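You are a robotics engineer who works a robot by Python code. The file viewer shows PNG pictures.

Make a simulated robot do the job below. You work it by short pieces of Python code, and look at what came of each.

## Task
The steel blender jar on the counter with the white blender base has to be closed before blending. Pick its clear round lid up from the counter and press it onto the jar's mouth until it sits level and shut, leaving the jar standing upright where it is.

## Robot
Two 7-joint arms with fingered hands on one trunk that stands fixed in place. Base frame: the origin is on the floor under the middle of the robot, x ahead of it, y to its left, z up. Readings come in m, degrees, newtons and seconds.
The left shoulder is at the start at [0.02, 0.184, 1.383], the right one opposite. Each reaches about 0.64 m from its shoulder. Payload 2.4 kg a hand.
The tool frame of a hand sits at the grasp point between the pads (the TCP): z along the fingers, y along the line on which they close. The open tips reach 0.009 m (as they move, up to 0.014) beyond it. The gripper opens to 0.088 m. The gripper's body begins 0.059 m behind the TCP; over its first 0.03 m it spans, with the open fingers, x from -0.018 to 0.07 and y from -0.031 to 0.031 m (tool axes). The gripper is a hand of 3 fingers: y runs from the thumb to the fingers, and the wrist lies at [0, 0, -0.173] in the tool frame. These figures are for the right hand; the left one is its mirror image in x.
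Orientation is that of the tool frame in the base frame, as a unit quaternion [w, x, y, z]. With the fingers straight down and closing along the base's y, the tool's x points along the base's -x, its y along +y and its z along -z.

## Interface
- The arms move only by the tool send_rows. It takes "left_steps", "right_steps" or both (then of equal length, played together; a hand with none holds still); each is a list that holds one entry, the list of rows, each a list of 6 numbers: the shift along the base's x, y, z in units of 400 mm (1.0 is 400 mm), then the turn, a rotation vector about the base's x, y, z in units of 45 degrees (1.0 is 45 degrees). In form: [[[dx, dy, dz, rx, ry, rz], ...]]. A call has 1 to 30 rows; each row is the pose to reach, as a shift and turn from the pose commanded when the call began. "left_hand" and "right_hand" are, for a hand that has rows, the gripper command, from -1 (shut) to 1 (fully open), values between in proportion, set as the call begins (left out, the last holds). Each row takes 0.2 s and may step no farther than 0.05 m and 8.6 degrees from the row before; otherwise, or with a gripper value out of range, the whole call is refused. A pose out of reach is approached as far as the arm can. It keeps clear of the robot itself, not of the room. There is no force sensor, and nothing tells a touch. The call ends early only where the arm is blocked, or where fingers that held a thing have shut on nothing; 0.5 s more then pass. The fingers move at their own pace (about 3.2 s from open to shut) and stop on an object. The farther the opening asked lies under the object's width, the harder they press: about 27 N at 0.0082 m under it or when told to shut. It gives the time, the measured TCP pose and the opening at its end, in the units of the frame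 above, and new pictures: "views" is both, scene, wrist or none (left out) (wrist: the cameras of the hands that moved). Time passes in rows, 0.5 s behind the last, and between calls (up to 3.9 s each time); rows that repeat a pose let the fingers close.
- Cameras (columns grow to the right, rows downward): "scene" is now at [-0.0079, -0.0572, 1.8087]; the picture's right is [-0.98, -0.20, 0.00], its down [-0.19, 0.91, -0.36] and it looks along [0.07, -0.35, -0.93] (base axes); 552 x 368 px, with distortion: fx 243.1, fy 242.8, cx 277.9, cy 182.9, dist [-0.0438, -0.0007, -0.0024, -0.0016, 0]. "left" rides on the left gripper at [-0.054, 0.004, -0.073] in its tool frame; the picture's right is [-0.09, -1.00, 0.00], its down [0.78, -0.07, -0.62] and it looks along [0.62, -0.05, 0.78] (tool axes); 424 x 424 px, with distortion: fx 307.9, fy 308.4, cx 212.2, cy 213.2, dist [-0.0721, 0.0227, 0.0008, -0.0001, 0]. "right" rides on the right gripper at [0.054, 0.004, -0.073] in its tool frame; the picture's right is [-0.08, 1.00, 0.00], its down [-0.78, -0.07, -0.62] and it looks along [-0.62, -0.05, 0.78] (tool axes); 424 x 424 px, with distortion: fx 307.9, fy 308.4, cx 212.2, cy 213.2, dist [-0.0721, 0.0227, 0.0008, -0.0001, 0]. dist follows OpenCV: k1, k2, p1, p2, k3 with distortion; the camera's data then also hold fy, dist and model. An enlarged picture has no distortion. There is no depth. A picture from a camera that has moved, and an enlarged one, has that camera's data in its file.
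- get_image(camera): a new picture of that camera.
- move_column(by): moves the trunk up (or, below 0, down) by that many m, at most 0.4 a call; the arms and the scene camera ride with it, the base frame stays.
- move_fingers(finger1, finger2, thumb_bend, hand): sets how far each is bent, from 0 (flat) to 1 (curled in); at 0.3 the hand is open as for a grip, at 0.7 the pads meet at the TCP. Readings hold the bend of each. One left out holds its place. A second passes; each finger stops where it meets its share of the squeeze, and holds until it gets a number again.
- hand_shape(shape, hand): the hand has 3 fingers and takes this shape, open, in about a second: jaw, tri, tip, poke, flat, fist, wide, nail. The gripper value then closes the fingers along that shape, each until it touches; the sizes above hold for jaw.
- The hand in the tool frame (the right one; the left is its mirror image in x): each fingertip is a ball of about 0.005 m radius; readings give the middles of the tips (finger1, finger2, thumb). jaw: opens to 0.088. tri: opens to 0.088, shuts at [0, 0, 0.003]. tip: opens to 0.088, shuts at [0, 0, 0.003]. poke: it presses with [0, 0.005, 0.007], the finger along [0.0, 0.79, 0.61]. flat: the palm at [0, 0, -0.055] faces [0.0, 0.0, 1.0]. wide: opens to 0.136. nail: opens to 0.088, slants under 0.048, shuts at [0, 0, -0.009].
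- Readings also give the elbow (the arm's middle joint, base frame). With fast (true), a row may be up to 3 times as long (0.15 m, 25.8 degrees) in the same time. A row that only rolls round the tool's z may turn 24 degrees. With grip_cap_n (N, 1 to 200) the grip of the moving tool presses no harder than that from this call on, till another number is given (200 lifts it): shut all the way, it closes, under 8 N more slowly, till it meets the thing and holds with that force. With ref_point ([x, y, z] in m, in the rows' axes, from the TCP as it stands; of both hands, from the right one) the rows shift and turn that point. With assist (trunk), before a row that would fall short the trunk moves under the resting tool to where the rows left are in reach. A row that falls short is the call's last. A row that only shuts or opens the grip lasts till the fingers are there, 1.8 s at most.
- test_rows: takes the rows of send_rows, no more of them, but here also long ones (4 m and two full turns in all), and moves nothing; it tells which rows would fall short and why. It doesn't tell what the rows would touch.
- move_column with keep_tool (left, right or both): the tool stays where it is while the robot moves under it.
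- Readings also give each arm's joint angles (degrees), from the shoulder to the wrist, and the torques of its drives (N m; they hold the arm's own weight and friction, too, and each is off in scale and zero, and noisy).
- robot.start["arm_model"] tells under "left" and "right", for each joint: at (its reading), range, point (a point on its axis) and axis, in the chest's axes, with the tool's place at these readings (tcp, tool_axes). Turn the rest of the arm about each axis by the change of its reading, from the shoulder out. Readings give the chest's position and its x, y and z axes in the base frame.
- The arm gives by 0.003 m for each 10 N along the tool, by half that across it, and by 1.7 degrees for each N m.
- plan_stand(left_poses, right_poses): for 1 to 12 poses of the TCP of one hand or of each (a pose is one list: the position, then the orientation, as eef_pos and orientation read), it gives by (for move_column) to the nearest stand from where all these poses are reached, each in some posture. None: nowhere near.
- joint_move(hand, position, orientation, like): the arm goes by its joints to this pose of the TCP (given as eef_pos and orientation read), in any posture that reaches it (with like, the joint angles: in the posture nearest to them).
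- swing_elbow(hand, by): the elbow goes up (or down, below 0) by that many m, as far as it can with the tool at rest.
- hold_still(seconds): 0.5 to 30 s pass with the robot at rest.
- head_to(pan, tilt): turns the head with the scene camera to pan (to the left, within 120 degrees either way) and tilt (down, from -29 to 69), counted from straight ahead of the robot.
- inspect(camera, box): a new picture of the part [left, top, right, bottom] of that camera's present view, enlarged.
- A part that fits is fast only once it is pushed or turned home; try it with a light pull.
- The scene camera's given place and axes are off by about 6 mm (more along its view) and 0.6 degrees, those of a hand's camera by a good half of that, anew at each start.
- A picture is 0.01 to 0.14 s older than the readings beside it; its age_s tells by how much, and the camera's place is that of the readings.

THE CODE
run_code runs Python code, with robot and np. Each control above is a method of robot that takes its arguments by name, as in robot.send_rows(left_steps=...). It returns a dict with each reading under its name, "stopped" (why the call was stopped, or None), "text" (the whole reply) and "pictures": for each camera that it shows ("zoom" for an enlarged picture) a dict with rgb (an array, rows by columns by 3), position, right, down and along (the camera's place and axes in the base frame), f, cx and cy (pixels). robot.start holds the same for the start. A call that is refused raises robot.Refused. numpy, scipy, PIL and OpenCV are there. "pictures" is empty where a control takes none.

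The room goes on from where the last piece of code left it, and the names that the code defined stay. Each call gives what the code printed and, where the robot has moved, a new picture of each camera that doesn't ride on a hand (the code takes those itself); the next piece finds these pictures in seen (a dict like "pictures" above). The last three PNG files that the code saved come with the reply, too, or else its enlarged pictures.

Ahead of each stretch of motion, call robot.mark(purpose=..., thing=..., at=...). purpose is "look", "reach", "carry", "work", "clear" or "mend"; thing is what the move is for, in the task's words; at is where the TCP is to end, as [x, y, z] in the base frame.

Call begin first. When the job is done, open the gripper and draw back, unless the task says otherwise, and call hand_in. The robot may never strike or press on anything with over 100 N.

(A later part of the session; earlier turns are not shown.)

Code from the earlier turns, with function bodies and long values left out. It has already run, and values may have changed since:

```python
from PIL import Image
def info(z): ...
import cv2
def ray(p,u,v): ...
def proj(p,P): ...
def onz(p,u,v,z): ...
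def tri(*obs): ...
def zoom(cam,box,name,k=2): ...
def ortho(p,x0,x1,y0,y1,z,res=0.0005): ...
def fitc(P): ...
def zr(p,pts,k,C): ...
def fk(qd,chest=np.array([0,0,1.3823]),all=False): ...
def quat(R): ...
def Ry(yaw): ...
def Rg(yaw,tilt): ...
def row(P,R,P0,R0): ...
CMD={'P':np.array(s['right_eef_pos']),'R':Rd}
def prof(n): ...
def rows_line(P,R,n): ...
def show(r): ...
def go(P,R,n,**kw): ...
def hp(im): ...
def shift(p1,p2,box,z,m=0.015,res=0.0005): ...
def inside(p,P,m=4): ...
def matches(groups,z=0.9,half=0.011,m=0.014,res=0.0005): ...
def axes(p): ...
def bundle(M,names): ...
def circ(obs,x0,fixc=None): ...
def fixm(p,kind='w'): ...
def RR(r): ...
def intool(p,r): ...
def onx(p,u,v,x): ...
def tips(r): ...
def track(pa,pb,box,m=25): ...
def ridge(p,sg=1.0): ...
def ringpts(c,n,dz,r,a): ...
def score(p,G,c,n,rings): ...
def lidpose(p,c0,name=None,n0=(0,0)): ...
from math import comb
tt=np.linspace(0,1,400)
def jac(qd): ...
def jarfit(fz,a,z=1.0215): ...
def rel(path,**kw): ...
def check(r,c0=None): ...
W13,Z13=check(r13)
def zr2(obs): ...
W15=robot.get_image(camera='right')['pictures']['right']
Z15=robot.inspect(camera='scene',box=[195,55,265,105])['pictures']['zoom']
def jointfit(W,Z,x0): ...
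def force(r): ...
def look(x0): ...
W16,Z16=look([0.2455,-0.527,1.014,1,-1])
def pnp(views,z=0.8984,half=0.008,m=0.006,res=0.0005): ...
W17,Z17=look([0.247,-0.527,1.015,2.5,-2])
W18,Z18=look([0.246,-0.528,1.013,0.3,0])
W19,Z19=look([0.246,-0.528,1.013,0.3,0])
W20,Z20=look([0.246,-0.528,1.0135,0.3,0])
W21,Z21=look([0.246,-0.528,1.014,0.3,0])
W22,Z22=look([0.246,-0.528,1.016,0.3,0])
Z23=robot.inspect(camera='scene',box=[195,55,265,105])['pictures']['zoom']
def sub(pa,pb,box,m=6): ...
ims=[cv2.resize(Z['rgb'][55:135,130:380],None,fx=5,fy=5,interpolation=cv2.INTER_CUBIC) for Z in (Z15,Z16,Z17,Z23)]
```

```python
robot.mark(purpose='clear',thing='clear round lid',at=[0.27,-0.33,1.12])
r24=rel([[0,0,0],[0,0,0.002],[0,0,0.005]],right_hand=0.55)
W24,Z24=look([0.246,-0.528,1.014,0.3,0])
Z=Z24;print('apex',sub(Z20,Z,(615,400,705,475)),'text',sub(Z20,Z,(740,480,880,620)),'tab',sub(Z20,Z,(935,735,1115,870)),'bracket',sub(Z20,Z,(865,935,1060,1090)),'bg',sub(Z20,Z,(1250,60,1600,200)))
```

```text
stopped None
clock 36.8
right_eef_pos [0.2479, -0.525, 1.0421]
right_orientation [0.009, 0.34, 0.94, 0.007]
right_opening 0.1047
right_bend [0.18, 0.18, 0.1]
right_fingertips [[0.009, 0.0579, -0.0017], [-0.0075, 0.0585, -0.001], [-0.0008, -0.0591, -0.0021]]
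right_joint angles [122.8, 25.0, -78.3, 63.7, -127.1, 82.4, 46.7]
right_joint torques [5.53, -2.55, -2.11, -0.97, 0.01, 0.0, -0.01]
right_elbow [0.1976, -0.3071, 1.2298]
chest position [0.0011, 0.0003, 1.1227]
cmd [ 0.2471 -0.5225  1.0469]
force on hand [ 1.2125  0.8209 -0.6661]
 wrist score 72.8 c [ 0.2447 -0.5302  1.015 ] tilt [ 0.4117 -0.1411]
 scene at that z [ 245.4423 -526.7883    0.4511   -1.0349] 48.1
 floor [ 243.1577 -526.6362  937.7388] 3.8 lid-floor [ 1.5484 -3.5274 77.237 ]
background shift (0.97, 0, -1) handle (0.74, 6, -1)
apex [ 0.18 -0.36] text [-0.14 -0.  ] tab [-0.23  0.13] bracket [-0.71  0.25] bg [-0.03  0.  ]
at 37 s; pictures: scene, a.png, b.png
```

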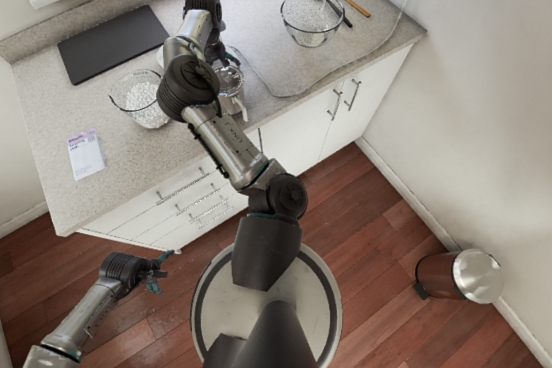

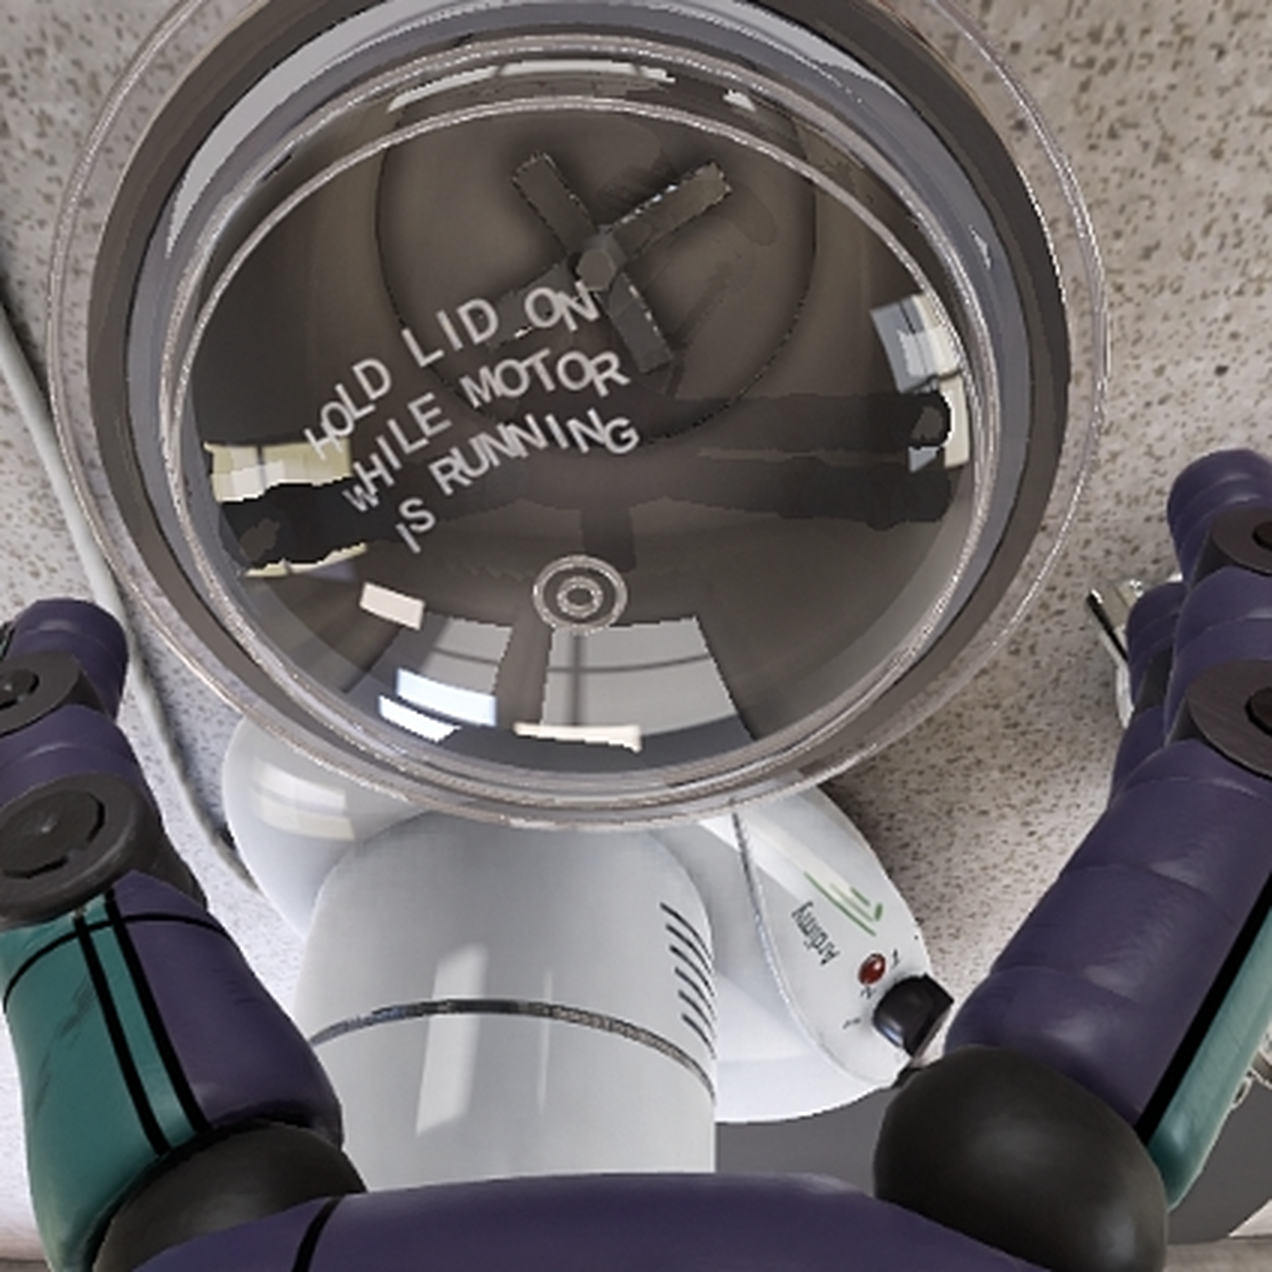

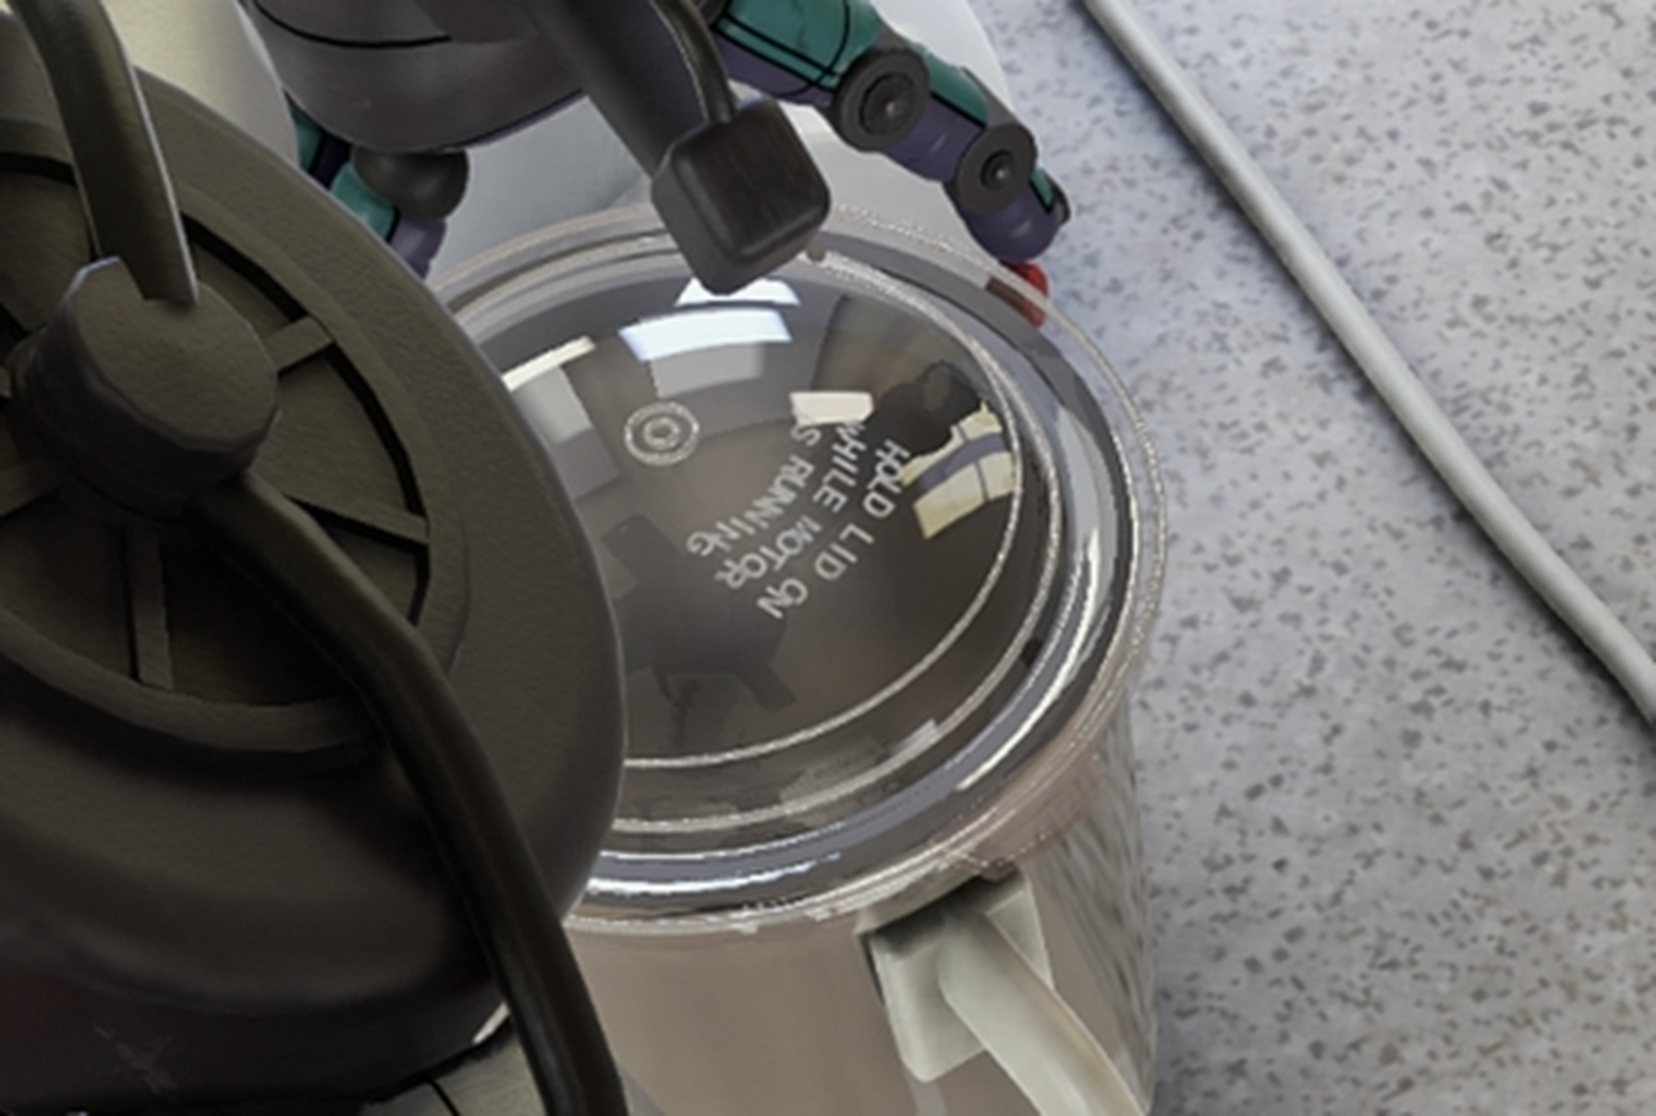

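```python
P0=CMD['P'].copy();P3=np.array([0.30,-0.36,1.115])
ctrl=[P0,P0+[0,0.01,0.06],P3+[-0.02,-0.08,0],P3]
B=sum(comb(3,i)*np.outer(tt**i*(1-tt)**(3-i),c) for i,c in enumerate(ctrl));L=np.r_[0,np.cumsum(np.linalg.norm(np.diff(B,axis=0),axis=1))]
path=np.stack([np.interp(prof(10)*L[-1],L,B[:,i]) for i in range(3)],1)
rows=[[float(x) for x in (P-P0)/0.4]+[0,0,0] for P in path]
t=robot.test_rows(right_steps=[rows]);print(t['text'])
if 'every row is in reach' in t['text']:
    robot.mark(purpose='clear',thing='clear round lid',at=[float(x) for x in P3])
    r=robot.send_rows(right_steps=[rows],right_hand=1,views='wrist');CMD['P']=P3;show(r)
    Image.fromarray(r['pictures']['right']['rgb']).resize((848,848),Image.LANCZOS).save('a.png')
    Zf=zoom('scene',[185,58,275,125],'b.png',3);lidpose(fixm(Zf,'s'),[0.2457,-0.528,1.0137],None,(0.4,-1))
    Zg=zoom('scene',[50,0,350,200],'c.png',2)
```

```text
every row is in reach
right fingertips at the last pose, as now bent (base frame): [[0.332, -0.312, 1.114], [0.345, -0.322, 1.114], [0.264, -0.407, 1.112]]
stopped None
clock 39.2
right_eef_pos [0.3021, -0.3626, 1.1109]
right_orientation [0.009, 0.34, 0.94, 0.008]
right_opening 0.1358
right_bend [0.0, 0.0, 0.0]
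right_fingertips [[0.0078, 0.0729, -0.0146], [-0.0077, 0.0715, -0.0129], [0.0001, -0.073, -0.0139]]
right_joint angles [127.8, -12.2, -80.0, 88.0, -125.4, 90.7, 57.1]
right_joint torques [5.88, -1.07, -2.26, -0.83, 0.02, -0.07, -0.01]
right_elbow [0.2134, -0.159, 1.2678]
chest position [0.0011, 0.0004, 1.1227]
b.png 552 372 {'position': [-0.0078, -0.057, 1.5487], 'right': [-0.9792, -0.2027, 0.0003], 'down': [-0.189, 0.9127, -0.3623], 'along': [0.0732, -0.3548, -0.9321], 'f': 1317.7, 'cx': 538.7, 'cy': 686.5, 'age_s': 0.105}
score 73.5 c [ 0.2484 -0.5327  1.0089] tilt [ 0.0925 -0.3094]
c.png 552 372 {'position': [-0.0078, -0.057, 1.5487], 'right': [-0.9792, -0.2027, 0.0003], 'down': [-0.189, 0.9127, -0.3623], 'along': [0.0732, -0.3548, -0.9321], 'f': 422.0, 'cx': 422.6, 'cy': 339.5, 'age_s': 0.105}
at 39 s; pictures: scene, a.png, b.png, c.png
```

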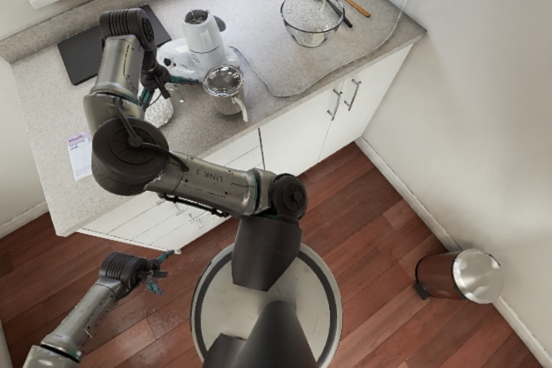

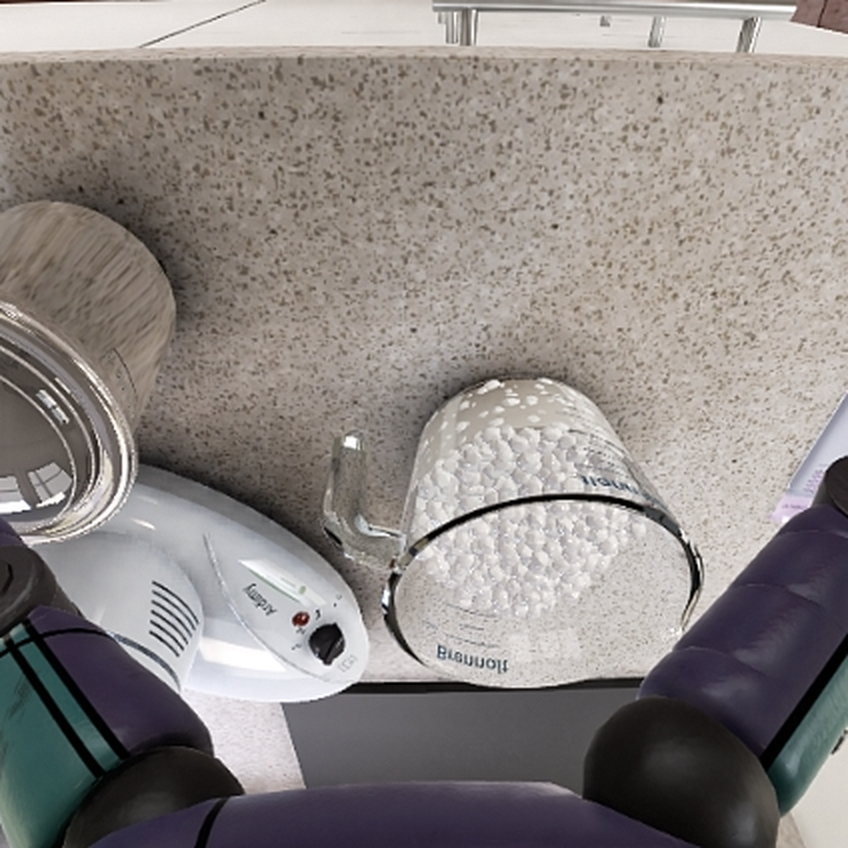

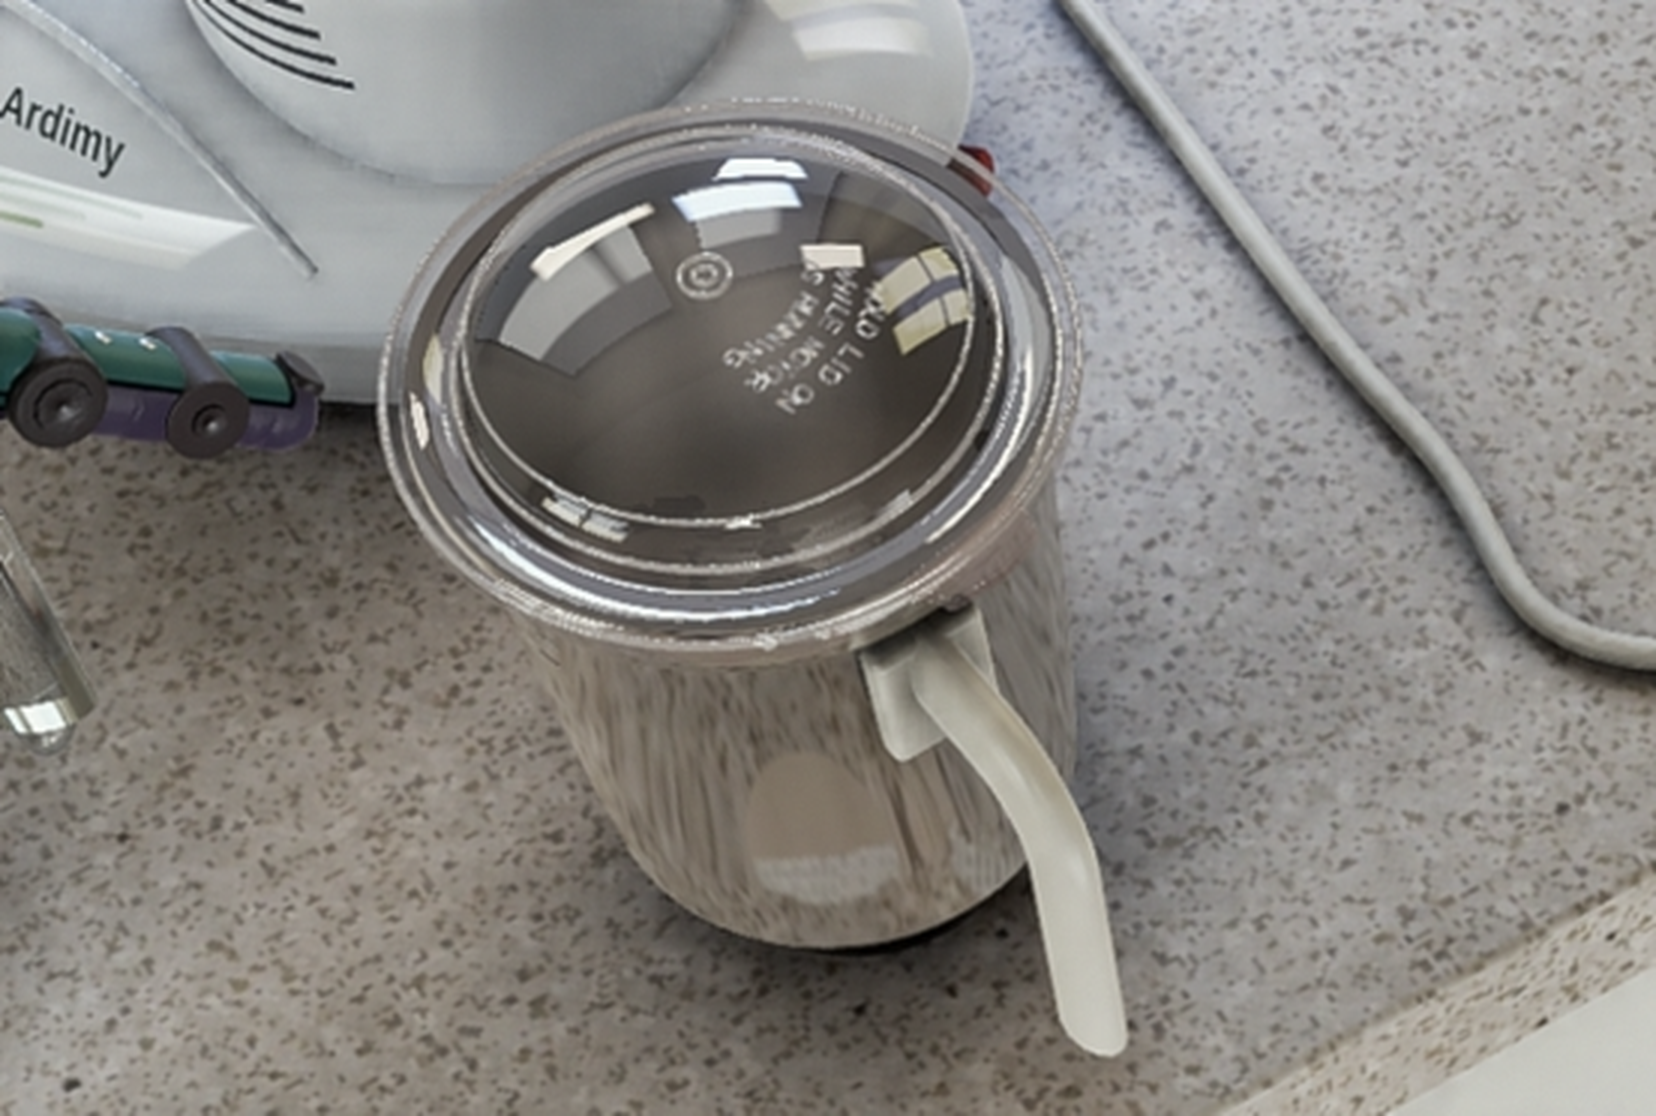

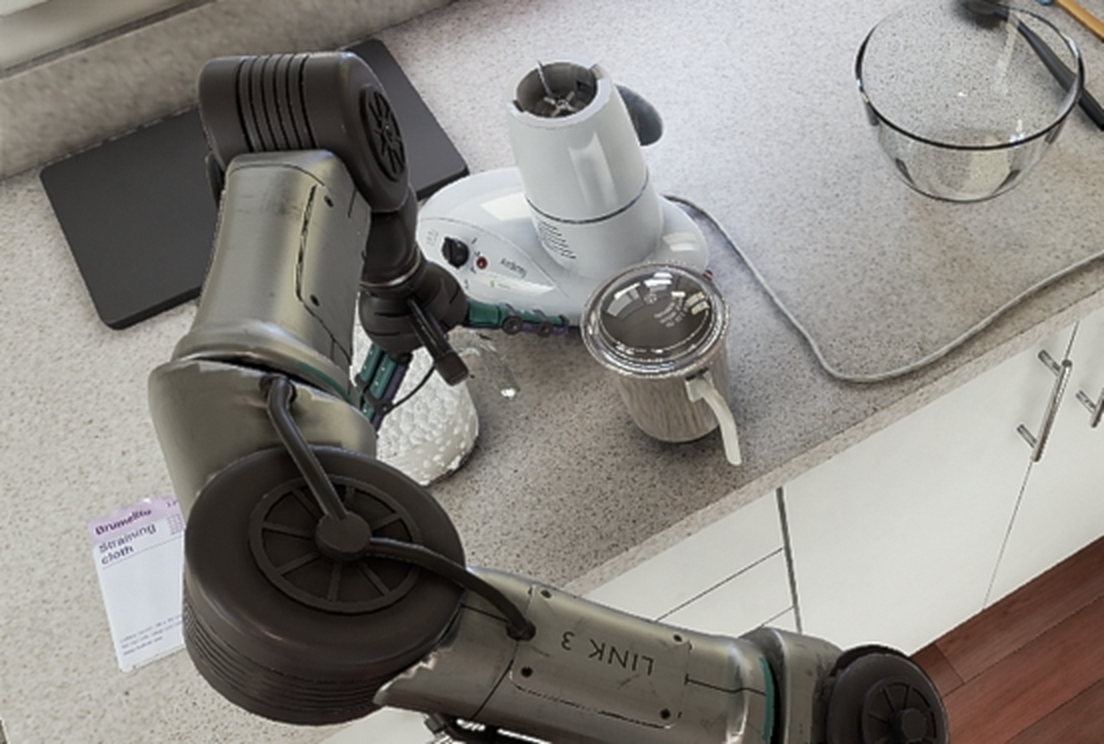

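Request:
hand_in()

```text
Handed in.
```

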